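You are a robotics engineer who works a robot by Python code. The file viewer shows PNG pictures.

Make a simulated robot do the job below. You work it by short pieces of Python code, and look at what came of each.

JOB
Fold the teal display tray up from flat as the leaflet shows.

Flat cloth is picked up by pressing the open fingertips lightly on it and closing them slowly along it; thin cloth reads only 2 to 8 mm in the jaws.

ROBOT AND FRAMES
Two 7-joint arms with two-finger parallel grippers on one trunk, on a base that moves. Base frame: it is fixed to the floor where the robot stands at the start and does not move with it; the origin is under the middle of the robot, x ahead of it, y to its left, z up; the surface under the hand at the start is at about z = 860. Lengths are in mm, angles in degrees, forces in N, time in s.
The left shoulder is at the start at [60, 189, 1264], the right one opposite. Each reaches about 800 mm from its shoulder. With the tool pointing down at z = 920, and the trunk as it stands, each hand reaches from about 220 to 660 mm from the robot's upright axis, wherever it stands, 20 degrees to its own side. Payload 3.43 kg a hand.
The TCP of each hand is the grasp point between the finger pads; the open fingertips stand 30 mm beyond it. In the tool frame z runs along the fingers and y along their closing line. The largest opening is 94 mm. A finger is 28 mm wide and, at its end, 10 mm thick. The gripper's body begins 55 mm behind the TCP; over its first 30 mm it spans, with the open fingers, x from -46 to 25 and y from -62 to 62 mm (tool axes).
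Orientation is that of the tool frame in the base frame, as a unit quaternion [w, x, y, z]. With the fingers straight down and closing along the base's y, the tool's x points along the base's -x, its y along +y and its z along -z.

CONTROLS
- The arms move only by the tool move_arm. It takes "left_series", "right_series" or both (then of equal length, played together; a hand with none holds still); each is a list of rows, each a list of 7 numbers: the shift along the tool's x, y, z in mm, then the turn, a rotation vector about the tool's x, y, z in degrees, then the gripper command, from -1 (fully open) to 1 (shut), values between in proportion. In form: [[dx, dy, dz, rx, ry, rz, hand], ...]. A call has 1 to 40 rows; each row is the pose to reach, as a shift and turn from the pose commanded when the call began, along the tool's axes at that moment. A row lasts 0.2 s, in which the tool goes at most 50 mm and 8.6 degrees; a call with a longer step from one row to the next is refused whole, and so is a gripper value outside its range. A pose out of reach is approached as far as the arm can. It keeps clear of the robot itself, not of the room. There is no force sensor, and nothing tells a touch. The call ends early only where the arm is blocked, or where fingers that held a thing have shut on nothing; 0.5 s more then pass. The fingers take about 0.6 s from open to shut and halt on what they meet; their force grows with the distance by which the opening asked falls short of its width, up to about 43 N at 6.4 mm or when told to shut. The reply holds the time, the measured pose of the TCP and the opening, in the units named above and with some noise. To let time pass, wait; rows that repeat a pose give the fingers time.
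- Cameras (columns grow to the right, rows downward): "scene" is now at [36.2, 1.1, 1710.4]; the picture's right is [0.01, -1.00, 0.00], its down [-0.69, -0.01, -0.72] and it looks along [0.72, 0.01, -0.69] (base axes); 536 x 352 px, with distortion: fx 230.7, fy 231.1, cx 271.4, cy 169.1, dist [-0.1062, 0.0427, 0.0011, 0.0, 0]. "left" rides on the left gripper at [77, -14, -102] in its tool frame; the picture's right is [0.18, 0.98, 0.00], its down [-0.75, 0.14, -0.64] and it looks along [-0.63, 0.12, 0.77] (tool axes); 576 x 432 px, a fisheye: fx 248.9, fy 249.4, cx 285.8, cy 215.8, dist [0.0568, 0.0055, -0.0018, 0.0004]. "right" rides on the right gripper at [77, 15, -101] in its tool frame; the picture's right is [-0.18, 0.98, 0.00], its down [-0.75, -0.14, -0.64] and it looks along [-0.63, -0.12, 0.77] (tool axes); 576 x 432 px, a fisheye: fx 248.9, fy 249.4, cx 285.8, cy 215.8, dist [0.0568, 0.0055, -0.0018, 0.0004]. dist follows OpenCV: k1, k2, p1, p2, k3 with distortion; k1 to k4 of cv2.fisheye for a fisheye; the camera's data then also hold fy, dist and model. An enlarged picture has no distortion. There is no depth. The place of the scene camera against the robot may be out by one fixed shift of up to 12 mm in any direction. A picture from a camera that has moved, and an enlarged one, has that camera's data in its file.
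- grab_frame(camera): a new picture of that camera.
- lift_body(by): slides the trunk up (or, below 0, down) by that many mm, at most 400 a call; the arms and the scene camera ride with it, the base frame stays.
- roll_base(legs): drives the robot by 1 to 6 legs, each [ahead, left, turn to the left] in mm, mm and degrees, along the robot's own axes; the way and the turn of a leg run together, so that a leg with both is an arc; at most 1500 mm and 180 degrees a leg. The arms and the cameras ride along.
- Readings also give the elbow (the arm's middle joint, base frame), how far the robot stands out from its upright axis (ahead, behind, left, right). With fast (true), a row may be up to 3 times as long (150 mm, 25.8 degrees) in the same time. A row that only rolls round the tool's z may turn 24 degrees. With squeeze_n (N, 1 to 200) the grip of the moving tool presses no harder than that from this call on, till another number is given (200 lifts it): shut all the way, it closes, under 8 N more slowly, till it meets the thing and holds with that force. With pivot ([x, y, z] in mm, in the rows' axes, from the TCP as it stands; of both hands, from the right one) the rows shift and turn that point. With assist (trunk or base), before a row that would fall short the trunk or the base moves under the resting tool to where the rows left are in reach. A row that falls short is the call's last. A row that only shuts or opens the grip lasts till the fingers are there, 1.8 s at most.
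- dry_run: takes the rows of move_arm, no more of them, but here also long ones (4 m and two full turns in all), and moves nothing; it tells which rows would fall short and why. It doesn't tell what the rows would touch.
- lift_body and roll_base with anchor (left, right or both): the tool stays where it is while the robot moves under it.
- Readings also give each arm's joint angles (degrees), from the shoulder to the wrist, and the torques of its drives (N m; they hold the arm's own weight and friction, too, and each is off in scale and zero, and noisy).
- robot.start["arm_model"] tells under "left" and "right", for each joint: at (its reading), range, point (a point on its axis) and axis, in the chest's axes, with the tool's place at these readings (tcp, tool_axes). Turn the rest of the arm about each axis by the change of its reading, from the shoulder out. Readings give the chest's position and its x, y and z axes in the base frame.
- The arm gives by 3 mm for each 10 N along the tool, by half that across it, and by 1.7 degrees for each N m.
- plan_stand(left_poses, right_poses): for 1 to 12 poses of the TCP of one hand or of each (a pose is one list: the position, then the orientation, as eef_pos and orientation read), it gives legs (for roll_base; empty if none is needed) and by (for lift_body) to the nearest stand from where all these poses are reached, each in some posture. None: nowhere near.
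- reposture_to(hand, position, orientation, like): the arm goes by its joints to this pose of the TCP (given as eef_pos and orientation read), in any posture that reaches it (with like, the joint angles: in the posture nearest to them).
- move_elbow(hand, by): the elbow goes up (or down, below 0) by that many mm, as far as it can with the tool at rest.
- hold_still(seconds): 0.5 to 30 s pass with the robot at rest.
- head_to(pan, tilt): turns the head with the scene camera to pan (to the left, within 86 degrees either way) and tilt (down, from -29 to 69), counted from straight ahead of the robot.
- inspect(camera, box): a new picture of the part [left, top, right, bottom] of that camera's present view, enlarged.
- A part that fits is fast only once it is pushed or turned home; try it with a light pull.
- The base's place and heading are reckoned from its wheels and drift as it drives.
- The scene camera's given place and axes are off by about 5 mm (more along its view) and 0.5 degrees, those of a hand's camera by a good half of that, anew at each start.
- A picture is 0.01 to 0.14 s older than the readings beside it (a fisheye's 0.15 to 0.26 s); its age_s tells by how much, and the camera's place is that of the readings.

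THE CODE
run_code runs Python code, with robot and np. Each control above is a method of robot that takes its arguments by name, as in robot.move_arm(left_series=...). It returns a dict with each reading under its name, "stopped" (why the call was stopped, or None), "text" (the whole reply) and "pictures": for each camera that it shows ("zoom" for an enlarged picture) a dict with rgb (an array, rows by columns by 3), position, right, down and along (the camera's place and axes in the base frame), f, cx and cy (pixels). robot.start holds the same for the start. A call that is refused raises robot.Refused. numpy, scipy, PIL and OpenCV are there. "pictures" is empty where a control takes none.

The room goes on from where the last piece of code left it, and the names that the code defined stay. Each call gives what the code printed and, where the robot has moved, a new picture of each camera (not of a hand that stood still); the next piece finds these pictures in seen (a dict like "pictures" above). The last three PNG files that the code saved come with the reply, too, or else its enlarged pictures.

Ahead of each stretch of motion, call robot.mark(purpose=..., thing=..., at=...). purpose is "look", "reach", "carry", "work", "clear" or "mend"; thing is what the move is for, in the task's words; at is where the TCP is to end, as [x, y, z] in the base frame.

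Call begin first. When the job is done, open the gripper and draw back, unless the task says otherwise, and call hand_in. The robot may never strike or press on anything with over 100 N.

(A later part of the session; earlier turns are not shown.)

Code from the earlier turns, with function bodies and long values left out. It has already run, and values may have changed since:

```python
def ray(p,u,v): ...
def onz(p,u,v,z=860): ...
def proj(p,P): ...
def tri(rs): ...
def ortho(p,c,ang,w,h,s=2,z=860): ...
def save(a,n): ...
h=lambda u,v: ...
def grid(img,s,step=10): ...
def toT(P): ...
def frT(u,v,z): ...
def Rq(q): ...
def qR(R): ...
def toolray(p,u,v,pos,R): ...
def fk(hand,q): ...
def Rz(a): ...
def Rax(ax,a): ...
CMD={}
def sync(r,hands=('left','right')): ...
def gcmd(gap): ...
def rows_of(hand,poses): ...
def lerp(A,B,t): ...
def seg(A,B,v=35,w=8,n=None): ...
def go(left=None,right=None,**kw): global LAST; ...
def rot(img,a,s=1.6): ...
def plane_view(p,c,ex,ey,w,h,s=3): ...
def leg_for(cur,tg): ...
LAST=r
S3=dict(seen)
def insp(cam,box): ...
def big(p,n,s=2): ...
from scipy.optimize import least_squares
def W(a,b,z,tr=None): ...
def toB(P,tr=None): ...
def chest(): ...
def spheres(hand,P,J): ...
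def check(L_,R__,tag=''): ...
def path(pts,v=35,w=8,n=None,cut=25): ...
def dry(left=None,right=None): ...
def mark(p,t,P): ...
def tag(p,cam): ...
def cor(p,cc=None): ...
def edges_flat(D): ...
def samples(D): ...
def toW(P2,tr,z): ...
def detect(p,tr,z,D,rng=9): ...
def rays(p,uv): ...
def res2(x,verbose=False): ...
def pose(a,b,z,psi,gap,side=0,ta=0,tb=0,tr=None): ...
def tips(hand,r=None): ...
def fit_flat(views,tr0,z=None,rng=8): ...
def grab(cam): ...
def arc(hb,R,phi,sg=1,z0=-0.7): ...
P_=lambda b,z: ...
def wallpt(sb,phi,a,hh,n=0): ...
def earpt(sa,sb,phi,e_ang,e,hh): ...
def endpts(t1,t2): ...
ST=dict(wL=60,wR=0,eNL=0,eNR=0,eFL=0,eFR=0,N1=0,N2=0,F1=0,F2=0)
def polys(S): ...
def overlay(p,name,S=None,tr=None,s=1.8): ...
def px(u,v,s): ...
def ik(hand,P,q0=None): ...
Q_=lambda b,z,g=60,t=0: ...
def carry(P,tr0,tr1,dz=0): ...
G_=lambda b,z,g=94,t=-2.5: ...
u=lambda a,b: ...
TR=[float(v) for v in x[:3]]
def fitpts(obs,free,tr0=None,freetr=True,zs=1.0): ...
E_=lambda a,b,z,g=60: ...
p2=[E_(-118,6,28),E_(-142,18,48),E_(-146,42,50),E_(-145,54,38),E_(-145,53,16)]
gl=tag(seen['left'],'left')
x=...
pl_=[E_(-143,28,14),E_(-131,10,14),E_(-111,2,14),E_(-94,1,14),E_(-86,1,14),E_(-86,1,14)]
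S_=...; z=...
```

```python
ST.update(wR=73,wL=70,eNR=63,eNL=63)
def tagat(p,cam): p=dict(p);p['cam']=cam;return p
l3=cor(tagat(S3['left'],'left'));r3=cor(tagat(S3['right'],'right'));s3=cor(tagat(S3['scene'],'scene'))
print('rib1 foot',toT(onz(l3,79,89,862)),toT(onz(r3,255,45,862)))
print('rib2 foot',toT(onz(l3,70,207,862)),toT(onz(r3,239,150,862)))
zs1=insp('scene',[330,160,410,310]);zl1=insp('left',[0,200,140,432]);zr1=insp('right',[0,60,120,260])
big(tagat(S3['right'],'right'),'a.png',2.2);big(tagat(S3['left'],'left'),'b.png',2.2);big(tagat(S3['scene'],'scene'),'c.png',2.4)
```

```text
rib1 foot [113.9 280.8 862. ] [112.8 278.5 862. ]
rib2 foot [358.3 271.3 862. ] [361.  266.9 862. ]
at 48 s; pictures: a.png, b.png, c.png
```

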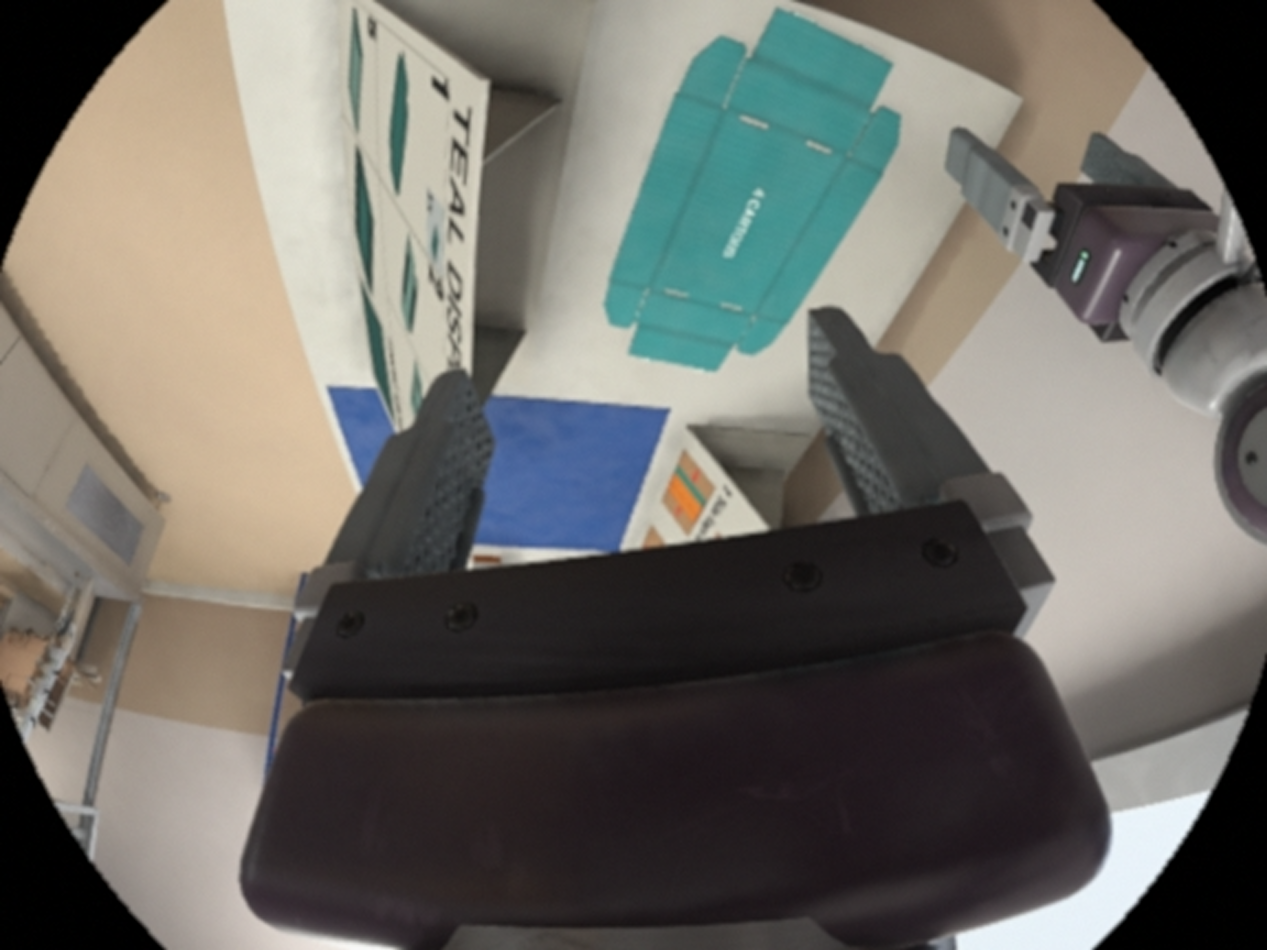

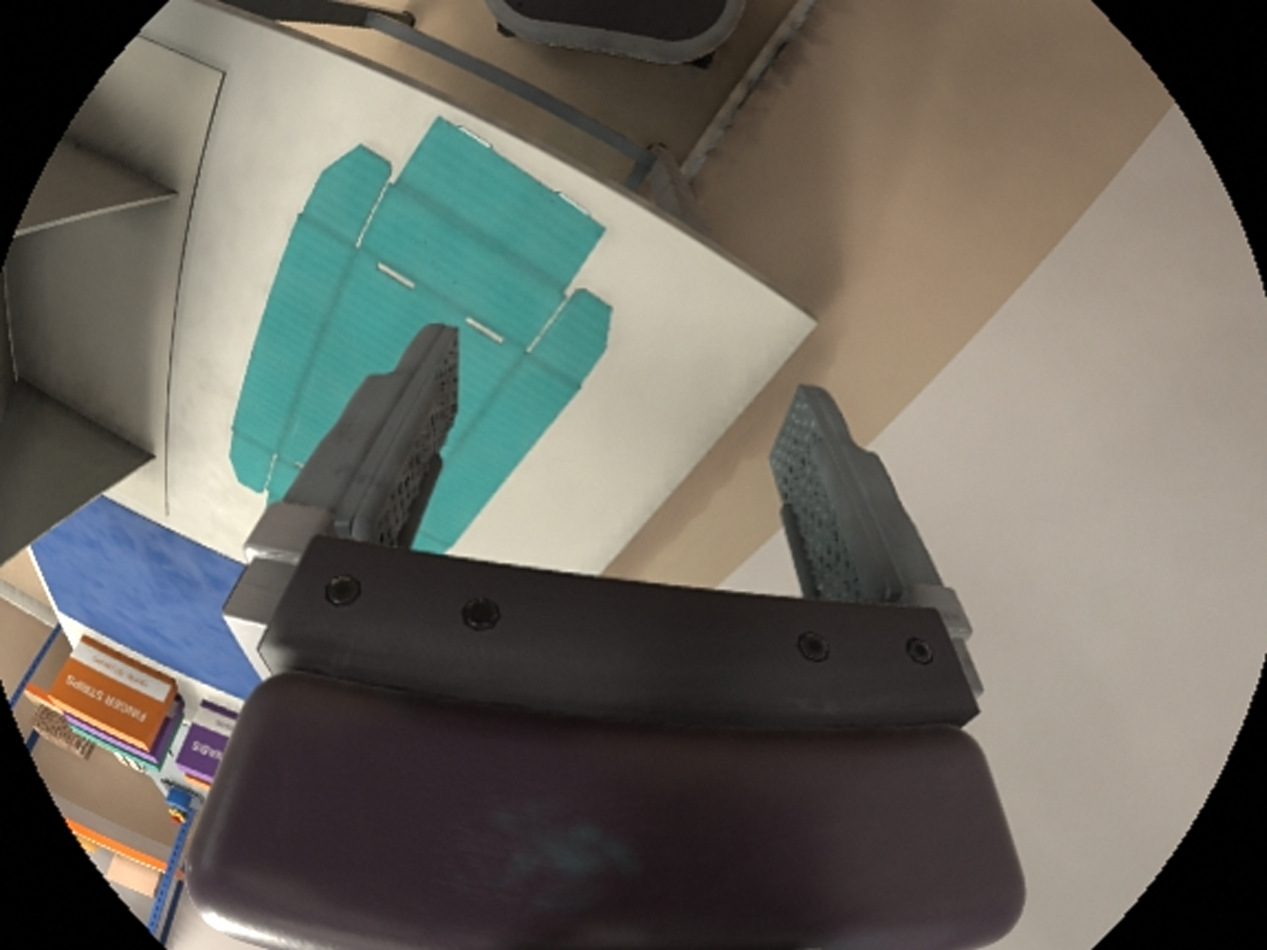

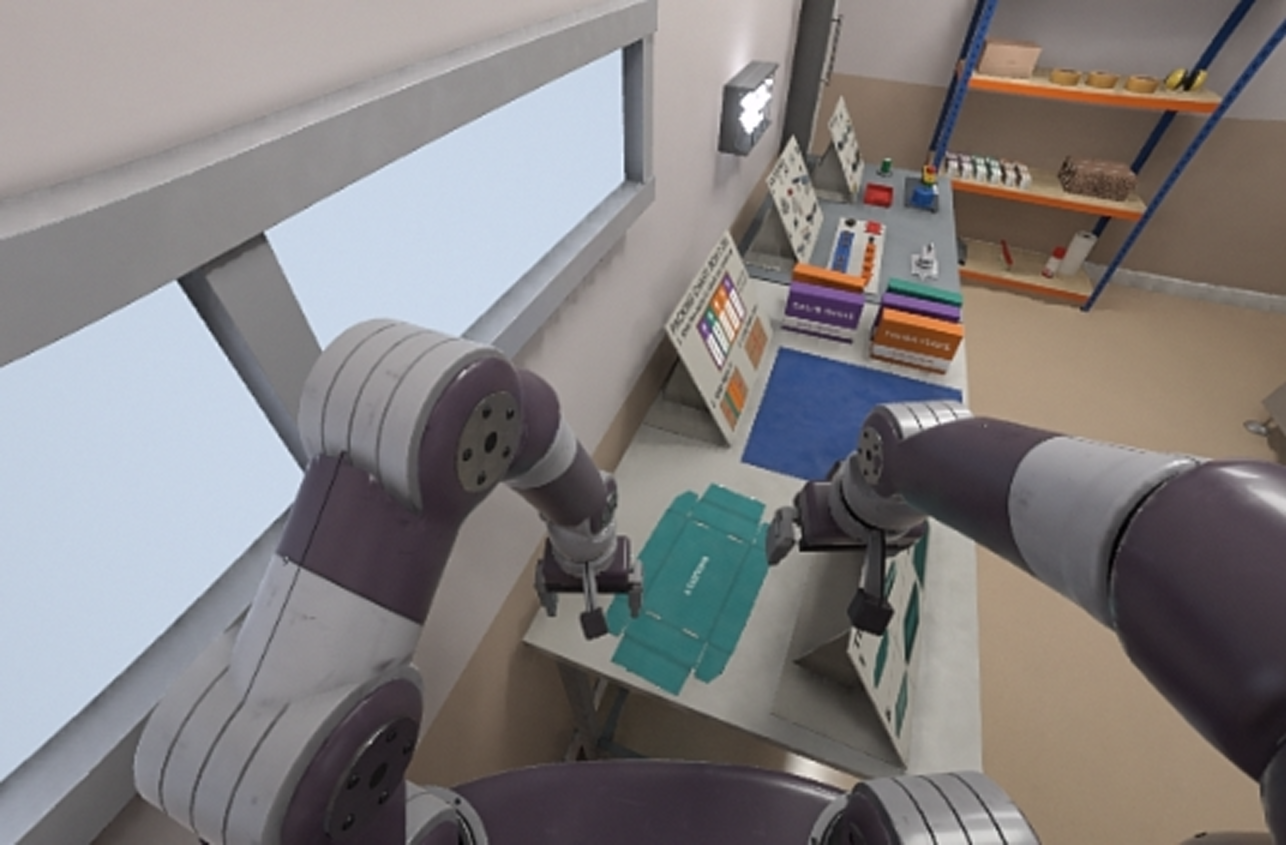

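```python
LF=np.array([frT(u_,112+(260-112)*t-0.044*(u_-30),860+270*t) for u_ in np.linspace(25,455,30) for t in np.linspace(0,1,22)]+[frT(u_,284+(250-284)*t-0.044*(u_-30),860+250*t) for u_ in (112,359) for t in np.linspace(0,1,20)])
def blk(a,b,z,tb=0,g=13,psi=90):
    # b is the block's centre at contact height 40
    return pose(a,b-(40-z)*np.tan(np.radians(tb)),z,psi,g,tb=tb)
Lup=[E_(-98,1,38),E_(-92,1,60),E_(-75,1,60),E_(-64,1,40),E_(-64,1,14),E_(-64,1,0),E_(-64,1,-7)]
R0=CMD['right']
Rsw=[R0,pose(46,1,14,90,80),pose(70,10,52,90,50),blk(105,40,60,-5,20),blk(138,72,58,-10),blk(149,95,40,-14),blk(149,94,17,-14)]
for a_,b_ in zip(Lup,Rsw): check(a_,b_)
FL=[blk(148,70,16,-12),blk(137,54,14,-8),blk(120,42,14,-4),blk(104,35,14),blk(97,34,14)]
print('FL')
for b_ in FL: check(Lup[-1],b_)
FRr=[blk(125,18,30),blk(148,-15,48,5),blk(150,-60,50,10),blk(150,-96,42,16),blk(149,-94,17,16)]
print('FRr')
for b_ in FRr: check(Lup[-1],b_)
FR=[blk(148,-70,16,12),blk(137,-54,14,8),blk(120,-42,14,4),blk(104,-35,14),blk(97,-34,14)]
for b_ in FR: check(Lup[-1],b_)
dry(Lup,Rsw+FL+FRr+FR)
print([round(float(np.linalg.norm(b[0]-a[0]))) for a,b in zip((Rsw+FL+FRr+FR)[:-1],(Rsw+FL+FRr+FR)[1:])])
```

```text
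arms 38 (40, 41) leaflet 101 wall 73 L [-23.  48.  28.  87.   0.  18. -35.] 0 R [-13.  66.  17.  74.   0.  23. -23.] 0
 arms 36 (39, 46) leaflet 111 wall 73 L [-23.  44.  28.  87.   0.  20. -35.] 0 R [-13.  62.  17.  75.   0.  26. -19.] 0
 arms 27 (39, 46) leaflet 116 wall 73 L [-25.  46.  28.  83.   0.  23. -33.] 0 R [-11.  58.  17.  73.   0.  32. -21.] 0
 arms 53 (40, 46) leaflet 121 wall 73 L [-26.  50.  28.  79.   0.  23. -32.] 0 R [ -7.  60.  17.  66.   4.  32. -28.] 0
 arms 91 (41, 46) leaflet 119 wall 73 L [-26.  54.  28.  76.   0.  22. -32.] 0 R [ -4.  65.  17.  56.   8.  34. -34.] 0
 arms 95 (23, 15) leaflet 110 wall 73 L [-26.  57.  28.  75.   0.  21. -32.] 0 R [ -4.  71.  17.  47.  12.  34. -37.] 0
 arms 92 (23, 15) leaflet 97 wall 73 L [-26.  58.  28.  74.   0.  20. -32.] 0 R [ -4.  76.  17.  40.  11.  35. -37.] 0
FL
 arms 95 (41, 46) leaflet 97 wall 73 L [-26.  58.  28.  74.   0.  20. -32.] 0 R [ -3.  72.  17.  49.  11.  32. -38.] 0
 arms 85 (40, 46) leaflet 103 wall 73 L [-26.  58.  28.  74.   0.  20. -32.] 0 R [ -4.  71.  17.  52.   7.  33. -33.] 0
 arms 68 (40, 46) leaflet 115 wall 73 L [-26.  58.  28.  74.   0.  20. -32.] 0 R [ -6.  70.  17.  55.   3.  35. -28.] 0
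 arms 52 (40, 46) leaflet 127 wall 73 L [-26.  58.  28.  74.   0.  20. -32.] 0 R [ -8.  70.  17.  55.   0.  39. -24.] 0
 arms 46 (40, 46) leaflet 131 wall 73 L [-26.  58.  28.  74.   0.  20. -32.] 0 R [ -9.  69.  17.  57.   0.  38. -23.] 0
FRr
 arms 77 (36, 46) leaflet 112 wall 73 L [-26.  58.  28.  74.   0.  20. -32.] 0 R [ -5.  66.  17.  60.   0.  37. -27.] 0
 arms 100 (36, 46) leaflet 78 wall 73 L [-26.  58.  28.  74.   0.  20. -32.] 0 R [ -2.  63.  17.  61.  -4.  43. -27.] 0
 arms 101 (36, 41) leaflet 51 wall 73 L [-26.  58.  28.  74.   0.  20. -32.] 0 R [ -1.  61.  17.  69.  -8.  43. -25.] 0
 arms 101 (37, 41) leaflet 38 wall 73 L [-26.  58.  28.  74.   0.  20. -32.] 0 R [  0.  61.  17.  71. -12.  45. -23.] 0
 arms 96 (37, 41) leaflet 47 wall 73 L [-26.  58.  28.  74.   0.  20. -32.] 0 R [  0.  65.  17.  70. -13.  42. -22.] 0
 arms 95 (38, 41) leaflet 60 wall 73 L [-26.  58.  28.  74.   0.  20. -32.] 0 R [ -0.  65.  17.  68. -10.  41. -24.] 0
 arms 84 (38, 41) leaflet 67 wall 73 L [-26.  58.  28.  74.   0.  20. -32.] 0 R [ -1.  64.  17.  70.  -7.  36. -25.] 0
 arms 68 (39, 41) leaflet 66 wall 73 L [-26.  58.  28.  74.   0.  20. -32.] 0 R [ -3.  63.  17.  73.  -4.  30. -26.] 0
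 arms 52 (37, 46) leaflet 62 wall 73 L [-26.  58.  28.  74.   0.  20. -32.] 0 R [ -4.  61.  17.  78.   0.  24. -28.] 0
 arms 46 (37, 46) leaflet 64 wall 73 L [-26.  58.  28.  74.   0.  20. -32.] 0 R [ -5.  61.  17.  79.   0.  23. -27.] 0
dry: every row is in reach
[26, 46, 44, 43, 32, 23, 24, 19, 21, 17, 7, 36, 42, 41, 35, 26, 23, 19, 21, 17, 7]
at 48 s; pictures: scene
```

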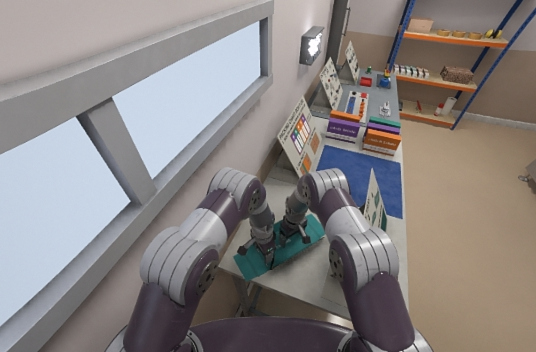

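```python
Lup=[E_(-108,1,26),E_(-118,1,50),E_(-100,1,63),E_(-72,1,57),E_(-64,1,28),E_(-64,1,8),E_(-64,1,-1),E_(-64,1,-7)]
Rsw=[R0]+Rsw
mark('reach','far left ear',Rsw[-1]);r=go(Lup,Rsw);print(tips('left'),tips('right'))
z=insp('left',[100,0,470,240]);overlay(z,'a.png');gr=grab('right');overlay(gr,'b.png')
```

```text
left [686.1, 91.5, 891.2] err [ 0.6 -0.9  8.2] [0.  0.  0.2] gap 60.0 q [-25.4, 57.0, 26.2, 76.4, -0.1, 20.5, -32.2] tau [-0.05, -6.15, -5.7, -0.98, -0.21, -1.76, -0.03]
right [790.2, -116.9, 906.0] err [-0.3 -2.2 -0.1] [ 0.1  0.2 -0.2] gap 12.8 q [-4.0, 79.3, 6.6, 49.9, 12.0, 32.6, -37.4] tau [0.32, -17.22, -8.16, -5.07, 0.12, -0.18, 0.03]
t 50.9 chest [296.7, 296.9, 1267.3]
[array([-63.2,  30.5,   1.2]), array([-62.9, -29.5,   1.2])] [array([144.8,  99.2,  16.9]), array([157.6,  99.2,  16.9])]
at 51 s; pictures: scene, right, left, a.png, b.png
```

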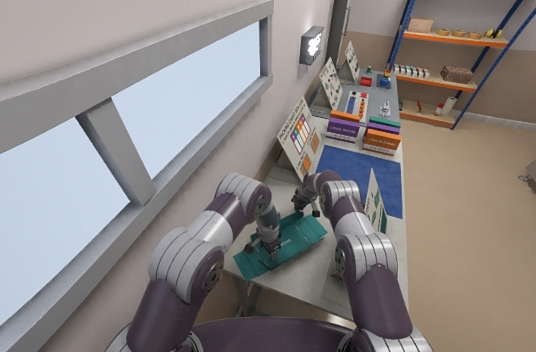

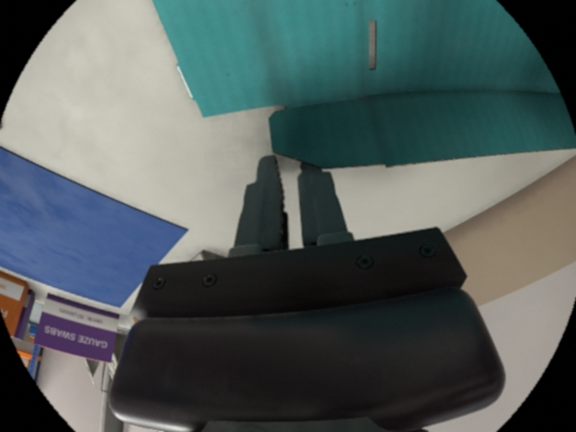

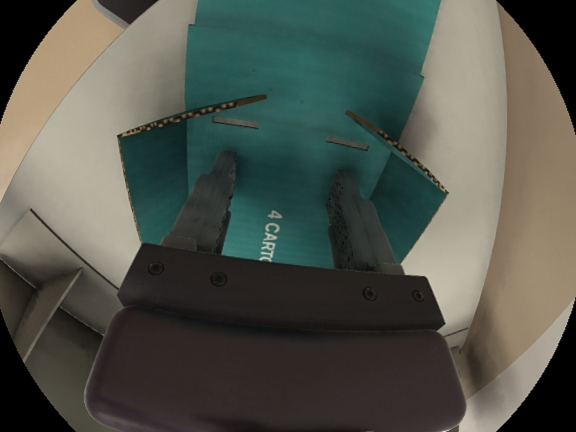

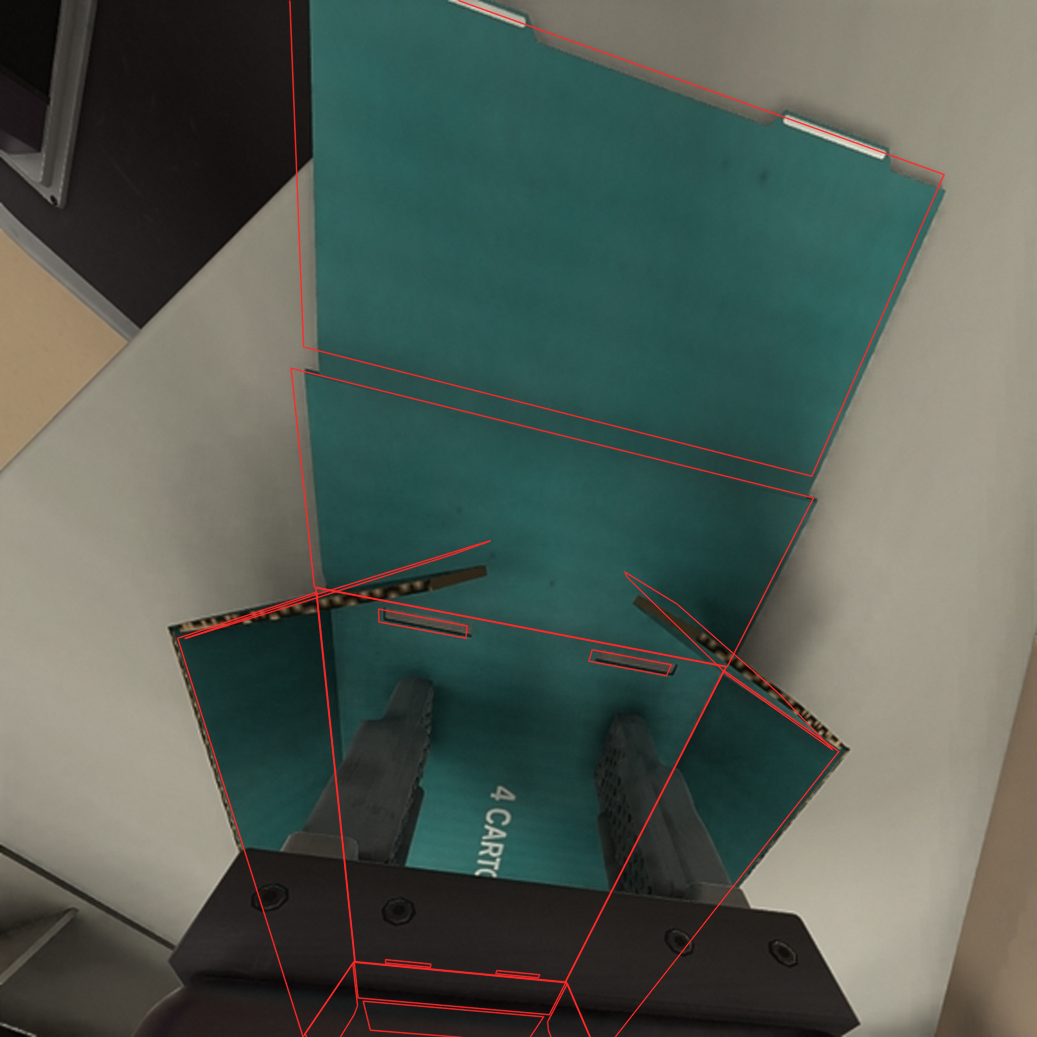

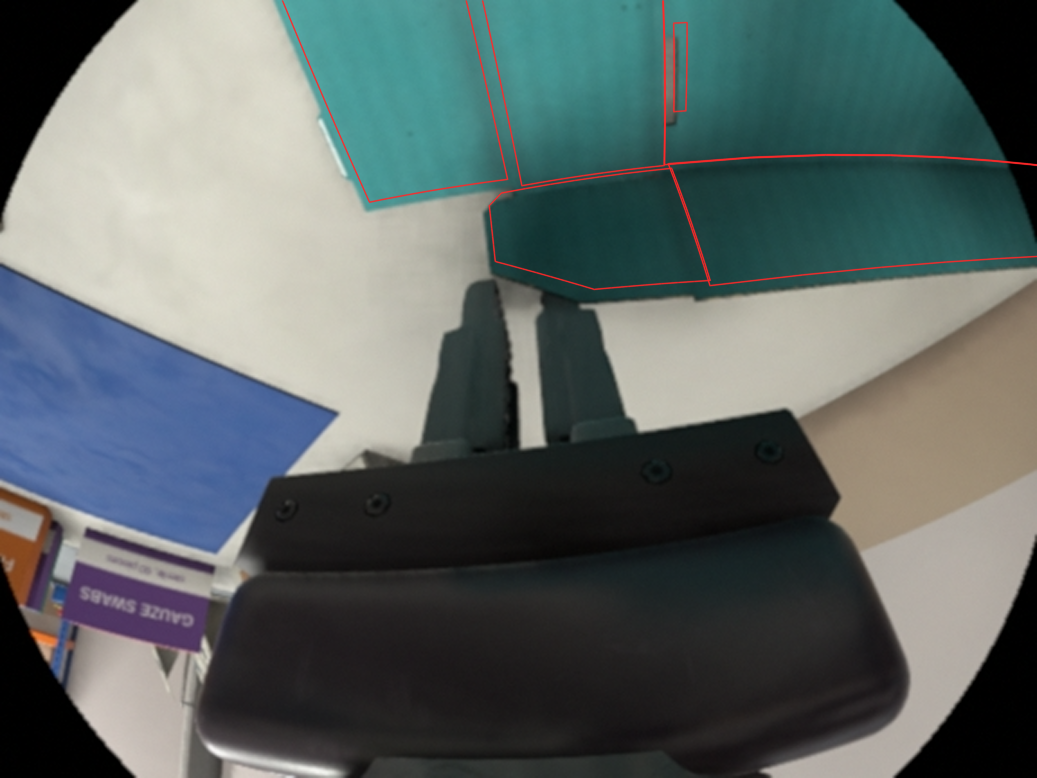

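```python
ST.update(eNR=69,eNL=68)
def shift(L,a,b,z=0): 
    d=Rz(TR[2])@np.array([a,b,z],float);return [(p[0]+d,p[1],p[2]) for p in L]
FL_,FRr_,FR_=shift(FL,0,2.5),shift(FRr,0,1.5),shift(FR,0,2.5)
mark('work','far left ear',FL_[-1]);r=go(right=FL_)
g1=grab('right')
mark('reach','far right ear',FRr_[-1]);r=go(right=FRr_)
g2=grab('right')
save(g1['rgb'],'a.png');ST['eFL']=68;gs=insp('scene',[260,195,345,275]);overlay(gs,'b.png');overlay(g2,'c.png',s=1.5)
```

```text
left [686.2, 91.5, 891.2] err [ 0.7 -0.9  8.2] [0.  0.  0.2] gap 60.0 q [-25.4, 57.0, 26.2, 76.3, -0.1, 20.5, -32.2] tau [0.07, -7.1, -5.58, -0.71, -0.28, -1.84, 0.07]
right [732.4, -66.7, 903.1] err [ 0.8 -0.6 -0.9] [-0.1  0.1 -0.1] gap 13.1 q [-9.0, 71.3, 10.8, 61.1, -0.2, 36.7, -22.7] tau [-0.25, -14.73, -7.36, -4.01, 0.19, 0.18, -0.04]
t 52.3 chest [296.6, 297.2, 1267.2]
left [686.2, 91.4, 891.2] err [ 0.7 -1.   8.2] [ 0.1 -0.1  0.2] gap 60.0 q [-25.4, 57.0, 26.2, 76.4, -0.1, 20.5, -32.2] tau [-0.28, -6.27, -6.02, -1.2, -0.12, -1.81, -0.06]
right [608.8, -125.1, 906.4] err [1.3 0.5 0.6] [0.2 0.1 0. ] gap 13.1 q [0.3, 65.2, 15.7, 70.9, -12.4, 42.7, -22.2] tau [-0.47, -14.43, -6.4, -2.07, 0.1, 0.22, 0.04]
t 53.8 chest [296.7, 296.7, 1267.2]
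at 54 s; pictures: scene, right, a.png, b.png, c.png
```

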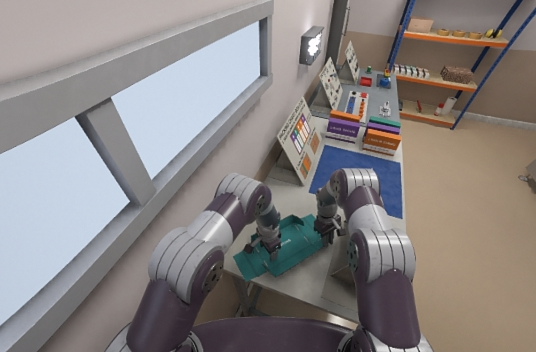

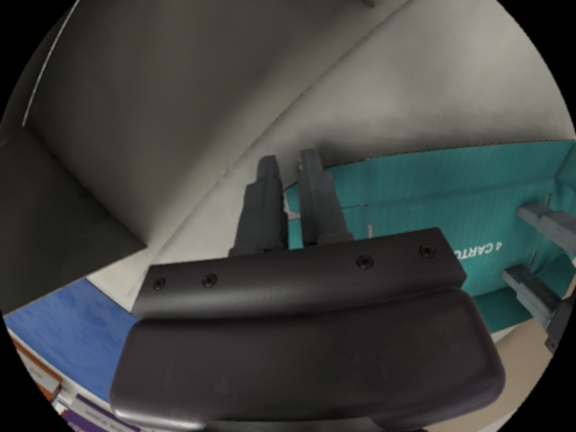

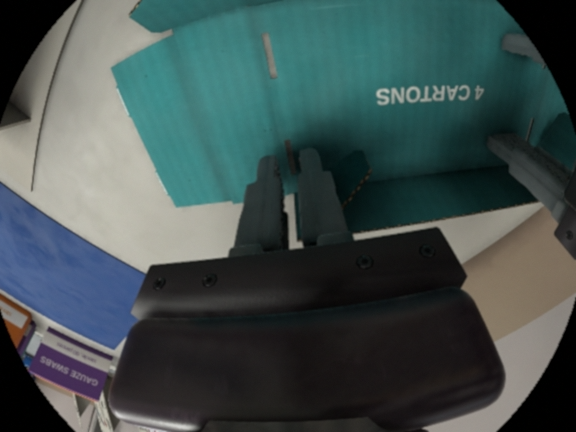

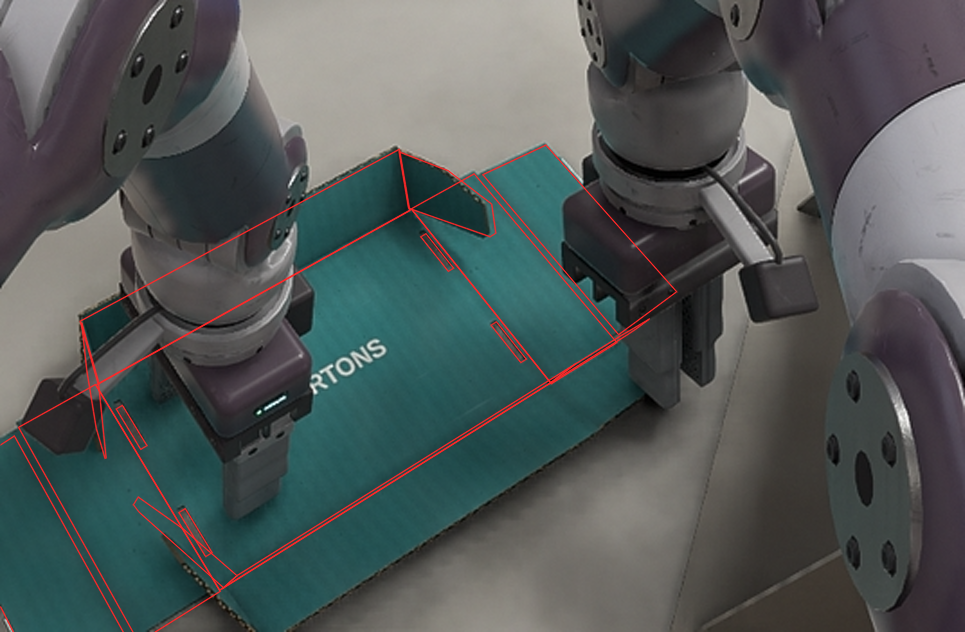

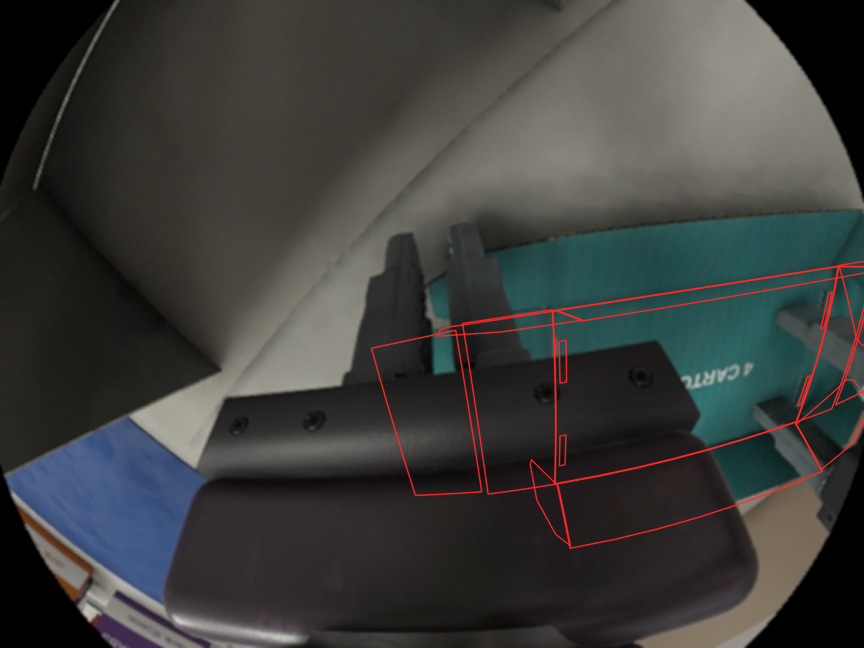

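```python
pr=[blk(149,-93,42,16),blk(149,-98,56,16)]
mark('mend','far right ear',pr[-1]);r=go(right=pr);print(tips('right'))
g2=grab('right');gs=insp('scene',[260,195,345,275]);overlay(gs,'b.png');z=insp('left',[100,40,470,260]);overlay(z,'a.png',s=1.5);overlay(g2,'c.png',s=1.5)
```

```text
left [686.2, 91.4, 891.2] err [ 0.7 -1.   8.2] [0.  0.  0.2] gap 60.0 q [-25.4, 57.0, 26.2, 76.3, -0.1, 20.5, -32.3] tau [-0.19, -7.03, -5.29, -0.63, -0.22, -1.69, 0.05]
right [614.2, -124.9, 944.9] err [1.  0.4 0.1] [ 0.2  0.1 -0.1] gap 12.8 q [-0.1, 59.7, 15.1, 74.0, -11.6, 45.5, -22.6] tau [0.4, -14.32, -7.4, -3.69, 0.02, 0.25, -0.01]
t 54.5 chest [296.3, 297.1, 1267.2]
[array([142.2, -92.4,  56.1]), array([155. , -92.5,  56. ])]
at 54 s; pictures: scene, right, b.png, a.png, c.png
```

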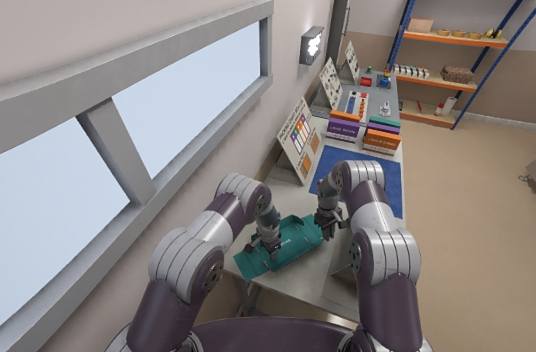

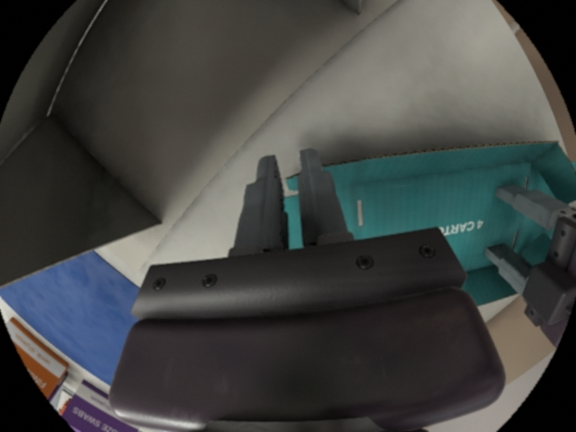

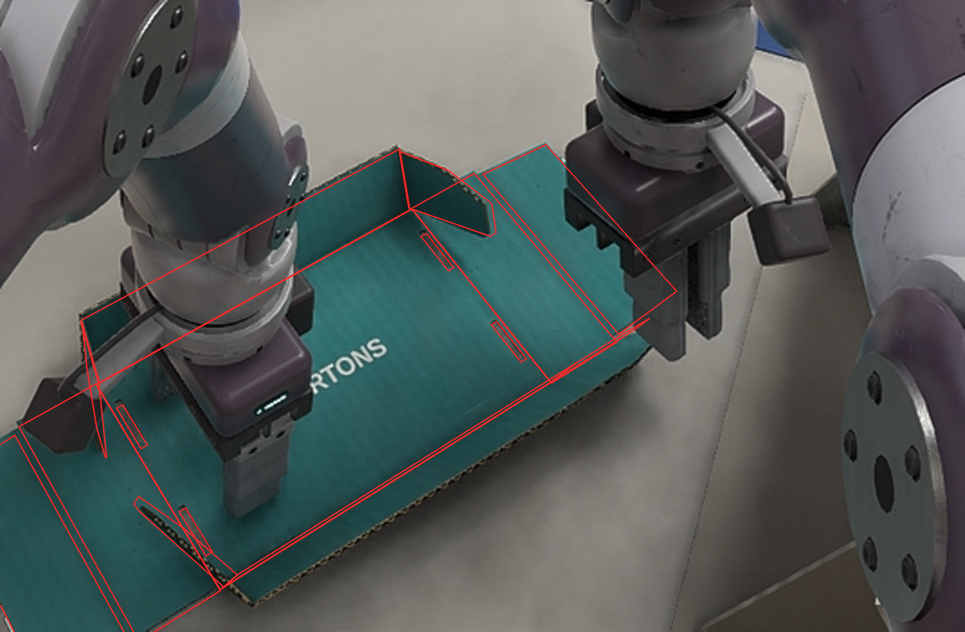

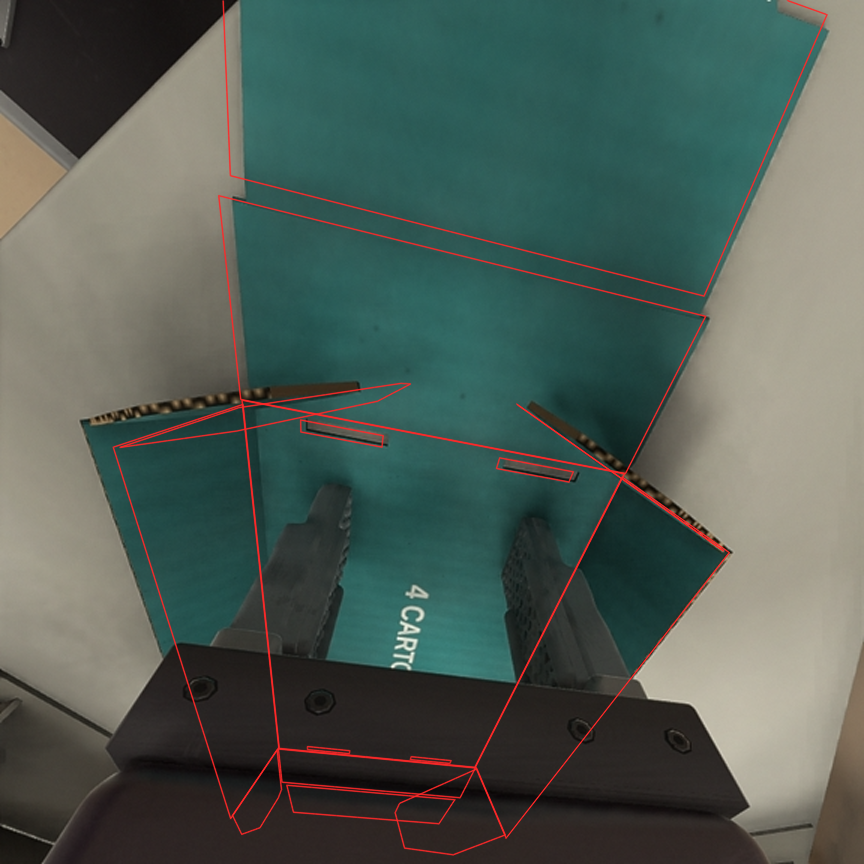

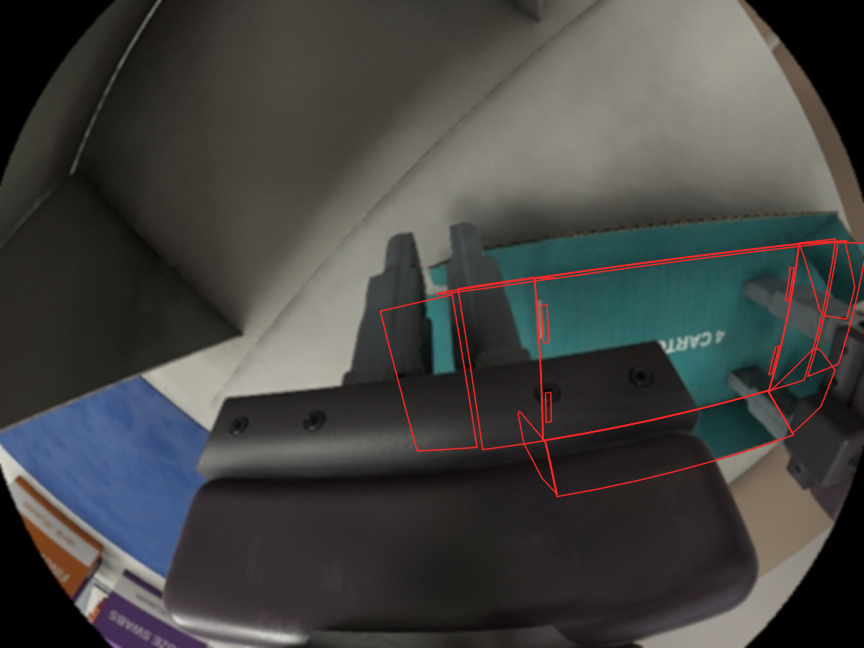

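```python
pm=[blk(118,-112,50,16),blk(100,-111,32,16),blk(99,-107,17,16),blk(99,-84,17,14),blk(99,-67,17,12),blk(100,-66,17,12)]
FR_=[blk(125,-77,16,12)]+shift(FR[:-1],0,2.5)+[blk(101,-32,14)]
for b_ in (pm+FR_)[::2]: check(CMD['left'],b_)
if dry(None,pm+FR_):
    mark('mend','right long wall',pm[-1]);r=go(right=pm)
    mark('work','far right ear',FR_[-1]);r=go(right=FR_)
    gs=insp('scene',[260,195,345,275]);overlay(gs,'b.png')
```

```text
arms 73 (37, 41) leaflet 38 wall 74 L [-25.  59.  26.  75.   0.  20. -33.] 0 R [ -2.  58.  15.  82. -12.  39. -19.] 0
 arms 46 (37, 41) leaflet 29 wall 74 L [-25.  59.  26.  75.   0.  20. -33.] 0 R [ -4.  62.  15.  83. -13.  35. -16.] 0
 arms 46 (38, 41) leaflet 59 wall 74 L [-25.  59.  26.  75.   0.  20. -33.] 0 R [ -6.  63.  15.  76.  -9.  36. -19.] 0
 arms 72 (38, 41) leaflet 51 wall 74 L [-25.  59.  26.  75.   0.  20. -33.] 0 R [ -2.  64.  15.  75. -10.  37. -21.] 0
 arms 84 (39, 41) leaflet 69 wall 74 L [-25.  59.  26.  75.   0.  20. -33.] 0 R [ -2.  66.  15.  70.  -7.  36. -25.] 0
 arms 52 (39, 41) leaflet 65 wall 74 L [-25.  59.  26.  75.   0.  20. -33.] 0 R [ -5.  62.  15.  79.  -0.  24. -27.] 0
dry: every row is in reach
left [688.3, 91.7, 891.5] err [ 2.8 -0.7  8.5] [-0.1 -0.2  0.6] gap 59.8 q [-25.2, 57.3, 26.0, 76.0, 0.0, 20.6, -32.0] tau [-2.83, -6.17, -3.47, 0.62, -0.14, -0.47, -0.32]
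right [628.2, -74.0, 909.6] err [-2.6  1.1  3.3] [0.2 0.3 0. ] gap 12.8 q [-5.7, 61.4, 18.3, 74.8, -8.7, 37.0, -19.0] tau [-1.06, -13.54, -8.05, -6.96, 0.46, -1.36, 0.11]
t 56.0 chest [294.3, 297.6, 1268.0]
STOPPED time_s: 57.6
left_eef_pos: [690.0, 90.1, 891.5]
left_orientation: [-0.003, 0.681, 0.732, 0.001]
left_finger_gap: 60.2
left_joint angles: [-25.4, 56.7, 26.1, 76.5, -0.2, 20.8, -31.6]
left_joint torques: [-0.76, -14.4, -11.24, -1.16, -0.21, -0.02, 0.03]
left_elbow: [611.6, 195.7, 1337.9]
right_eef_pos: [660.4, -94.3, 903.3]
right_orientation: [-0.035, -0.031, 0.999, -0.003]
right_finger_gap: 12.7
right_joint angles: [-3.5, 61.8, 18.5, 72.8, -4.0, 30.2, -25.3]
right_joint torques: [0.5, -15.09, -6.8, -2.89, -0.06, 0.01, 0.03]
right_elbow: [529.5, -23.1, 1336.9]
right joints allow a turn about the tool's z of: [190.0, -140.0]
trunk travel left (down, up): [-839.0, 151.0]
robot x, y, heading: [298.7, 294.5, -28.7]
stands out: [565.0, 264.0, 275.0, 259.0]
chest position: [299.7, 293.8, 1266.5]
chest axes: [[0.8774, -0.4797, -0.0034], [0.4797, 0.8774, 0.0008], [0.0026, -0.0023, 1.0]]
head pan, tilt: [0.5, 43.5]
stopped in row 6 (left hand): the arm was blocked; the commanded pose is now the measured one
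at 58 s; pictures: scene, right, b.png
```

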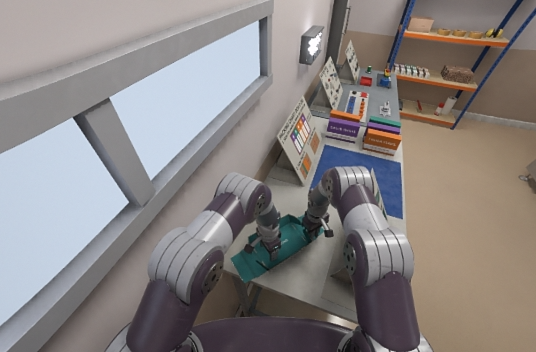

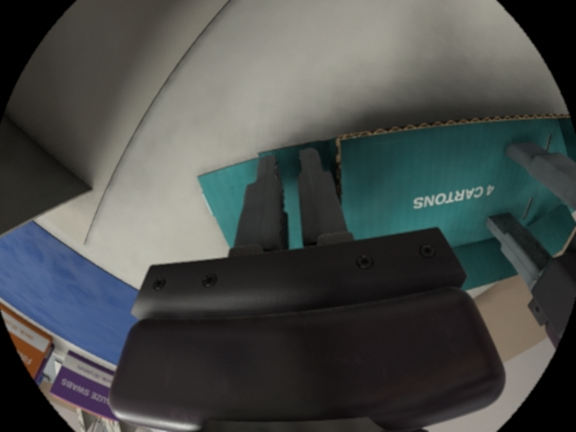

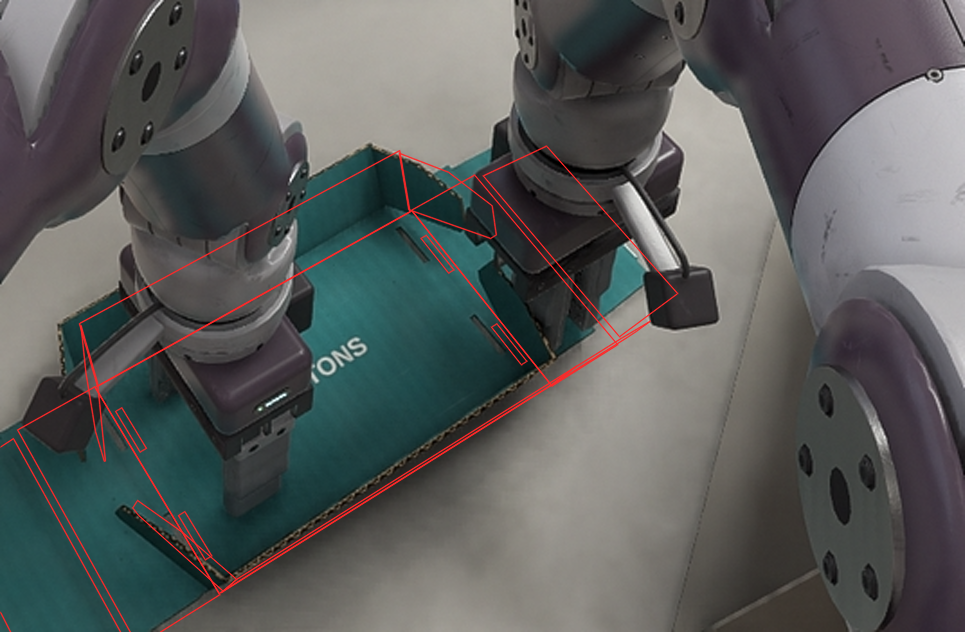

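```python
sync(LAST)
_go=go
def go(left=None,right=None,**kw):
    r=_go(left,right,**kw)
    if r['stopped']: sync(r)
    return r
zl_=insp('left',[100,0,470,240]);zr_=insp('right',[180,90,480,270]);big(zl_,'a.png',1.8);big(zr_,'b.png',1.8)
print(tips('left'),tips('right'))
```

```text
[array([-62. ,  34.3,   1.4]), array([-61.2, -25.9,   1.6])] [array([114.7, -38.3,  13.3]), array([127.4, -38.3,  13.4])]
at 58 s; pictures: a.png, b.png
```

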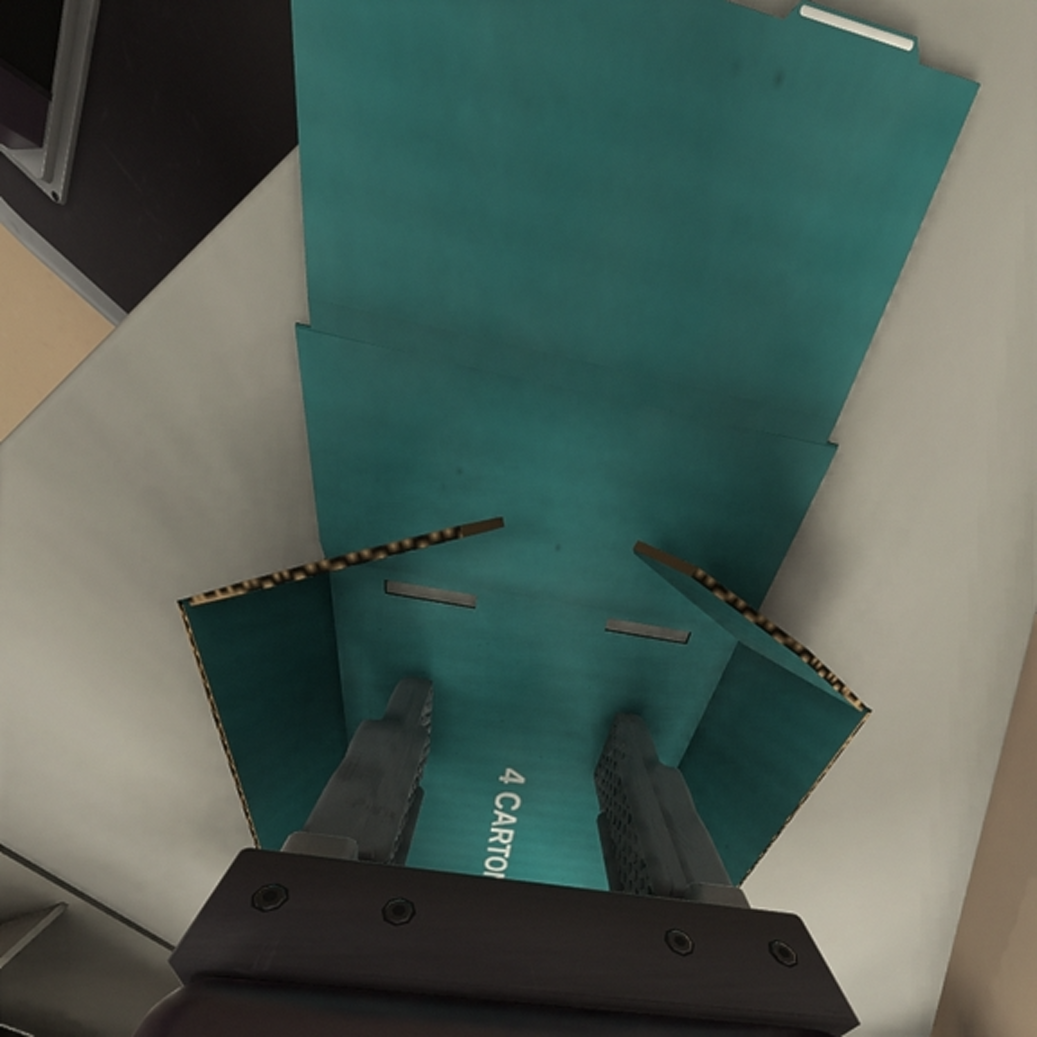

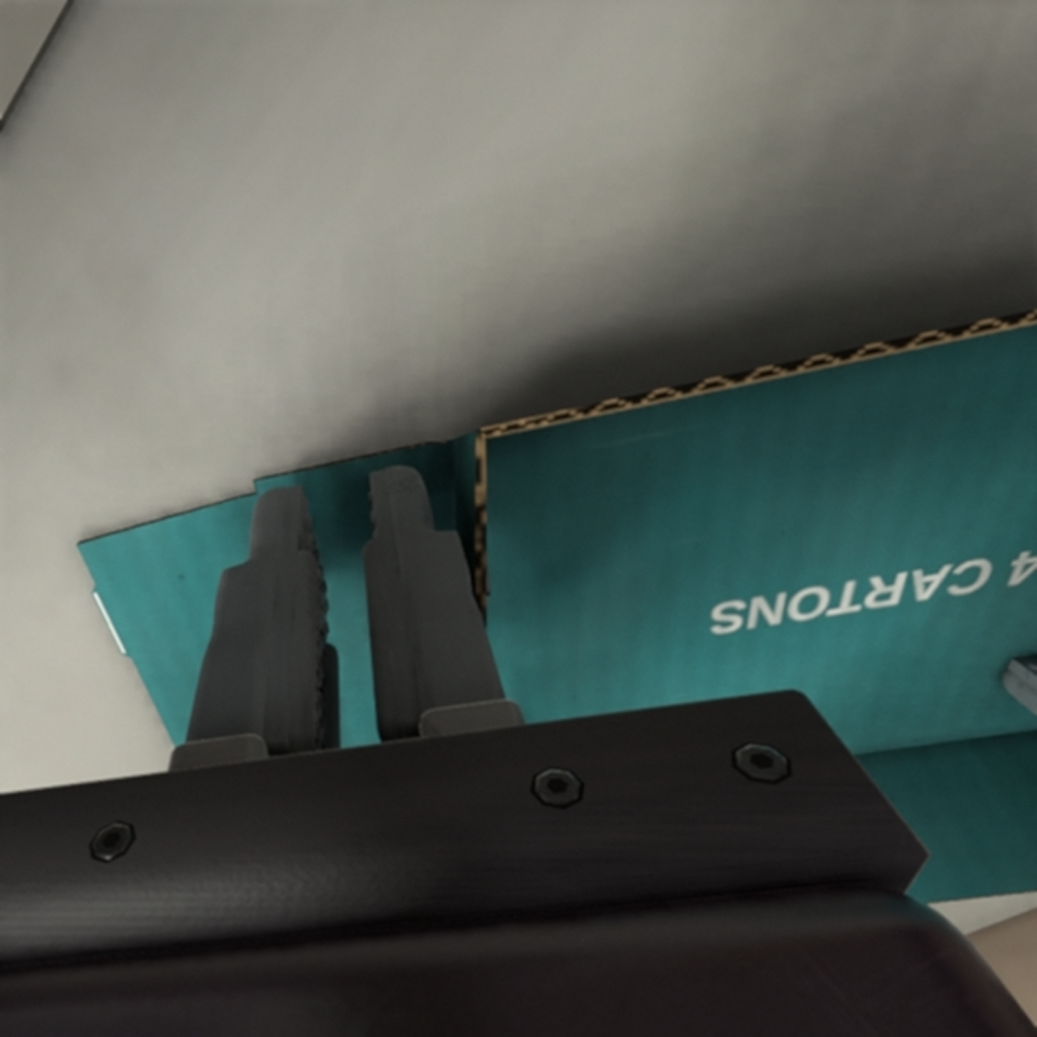

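```python
ST['eFR']=70
x=fitpts([(zl_,u(979,84),lambda S:(-190,55,1.6)),(zl_,u(296,325),lambda S:(-143.5,-61,1.6)),(zl_,u(837,446),lambda S:(-143.5,61,1.6)),(zl_,u(430,594),lambda S:(-95,-31.2,1.6)),(zl_,u(648,632),lambda S:(-95,31.2,1.6)),
 (zl_,u(186,605),lambda S:wallpt(-1,S['wR'],-98,43)),(zl_,u(865,712),lambda S:wallpt(1,S['wL'],-98,43)),(zl_,u(504,526),lambda S:earpt(-1,-1,S['wR'],S['eNR'],56,26)),(zl_,u(634,550),lambda S:earpt(-1,1,S['wL'],S['eNL'],56,26))],['wL','wR','eNL','eNR'])
ST.update(zip(['wL','wR','eNL','eNR'],x[3:7]));TRl=list(x[:3])
x=fitpts([(zr_,u(79,545),lambda S:(190,-55,1.6)),(zr_,u(257,482),lambda S:(143.5,-61,1.6)),(zr_,u(486,437),lambda S:wallpt(-1,S['wR'],98,43)),(zr_,u(1036,324),lambda S:wallpt(-1,S['wR'],S['F1'],43)),(zr_,u(486,600),lambda S:earpt(1,-1,S['wR'],S['eFR'],25+S['F2'],40))],['wR','eFR','F1','F2'])
TR=list(x[:3]);ST['eFR']=x[4]
gs=insp('scene',[228,200,338,290]);overlay(gs,'a.png');overlay(zr_,'b.png',s=1.5)
```

```text
fit [695.33, 37.59, -84.65, 80.52, 79.06, 67.39, 67.32, 0.7] res [1.6 1.5 1.4 0.4 0.3 2.  2.7 1.7 1.7]
fit [694.65, 36.79, -84.63, 69.73, 81.77, 20.38, 1.77, -1.0] res [0.3 0.2 0.1 0.1 0. ]
at 58 s; pictures: a.png, b.png
```

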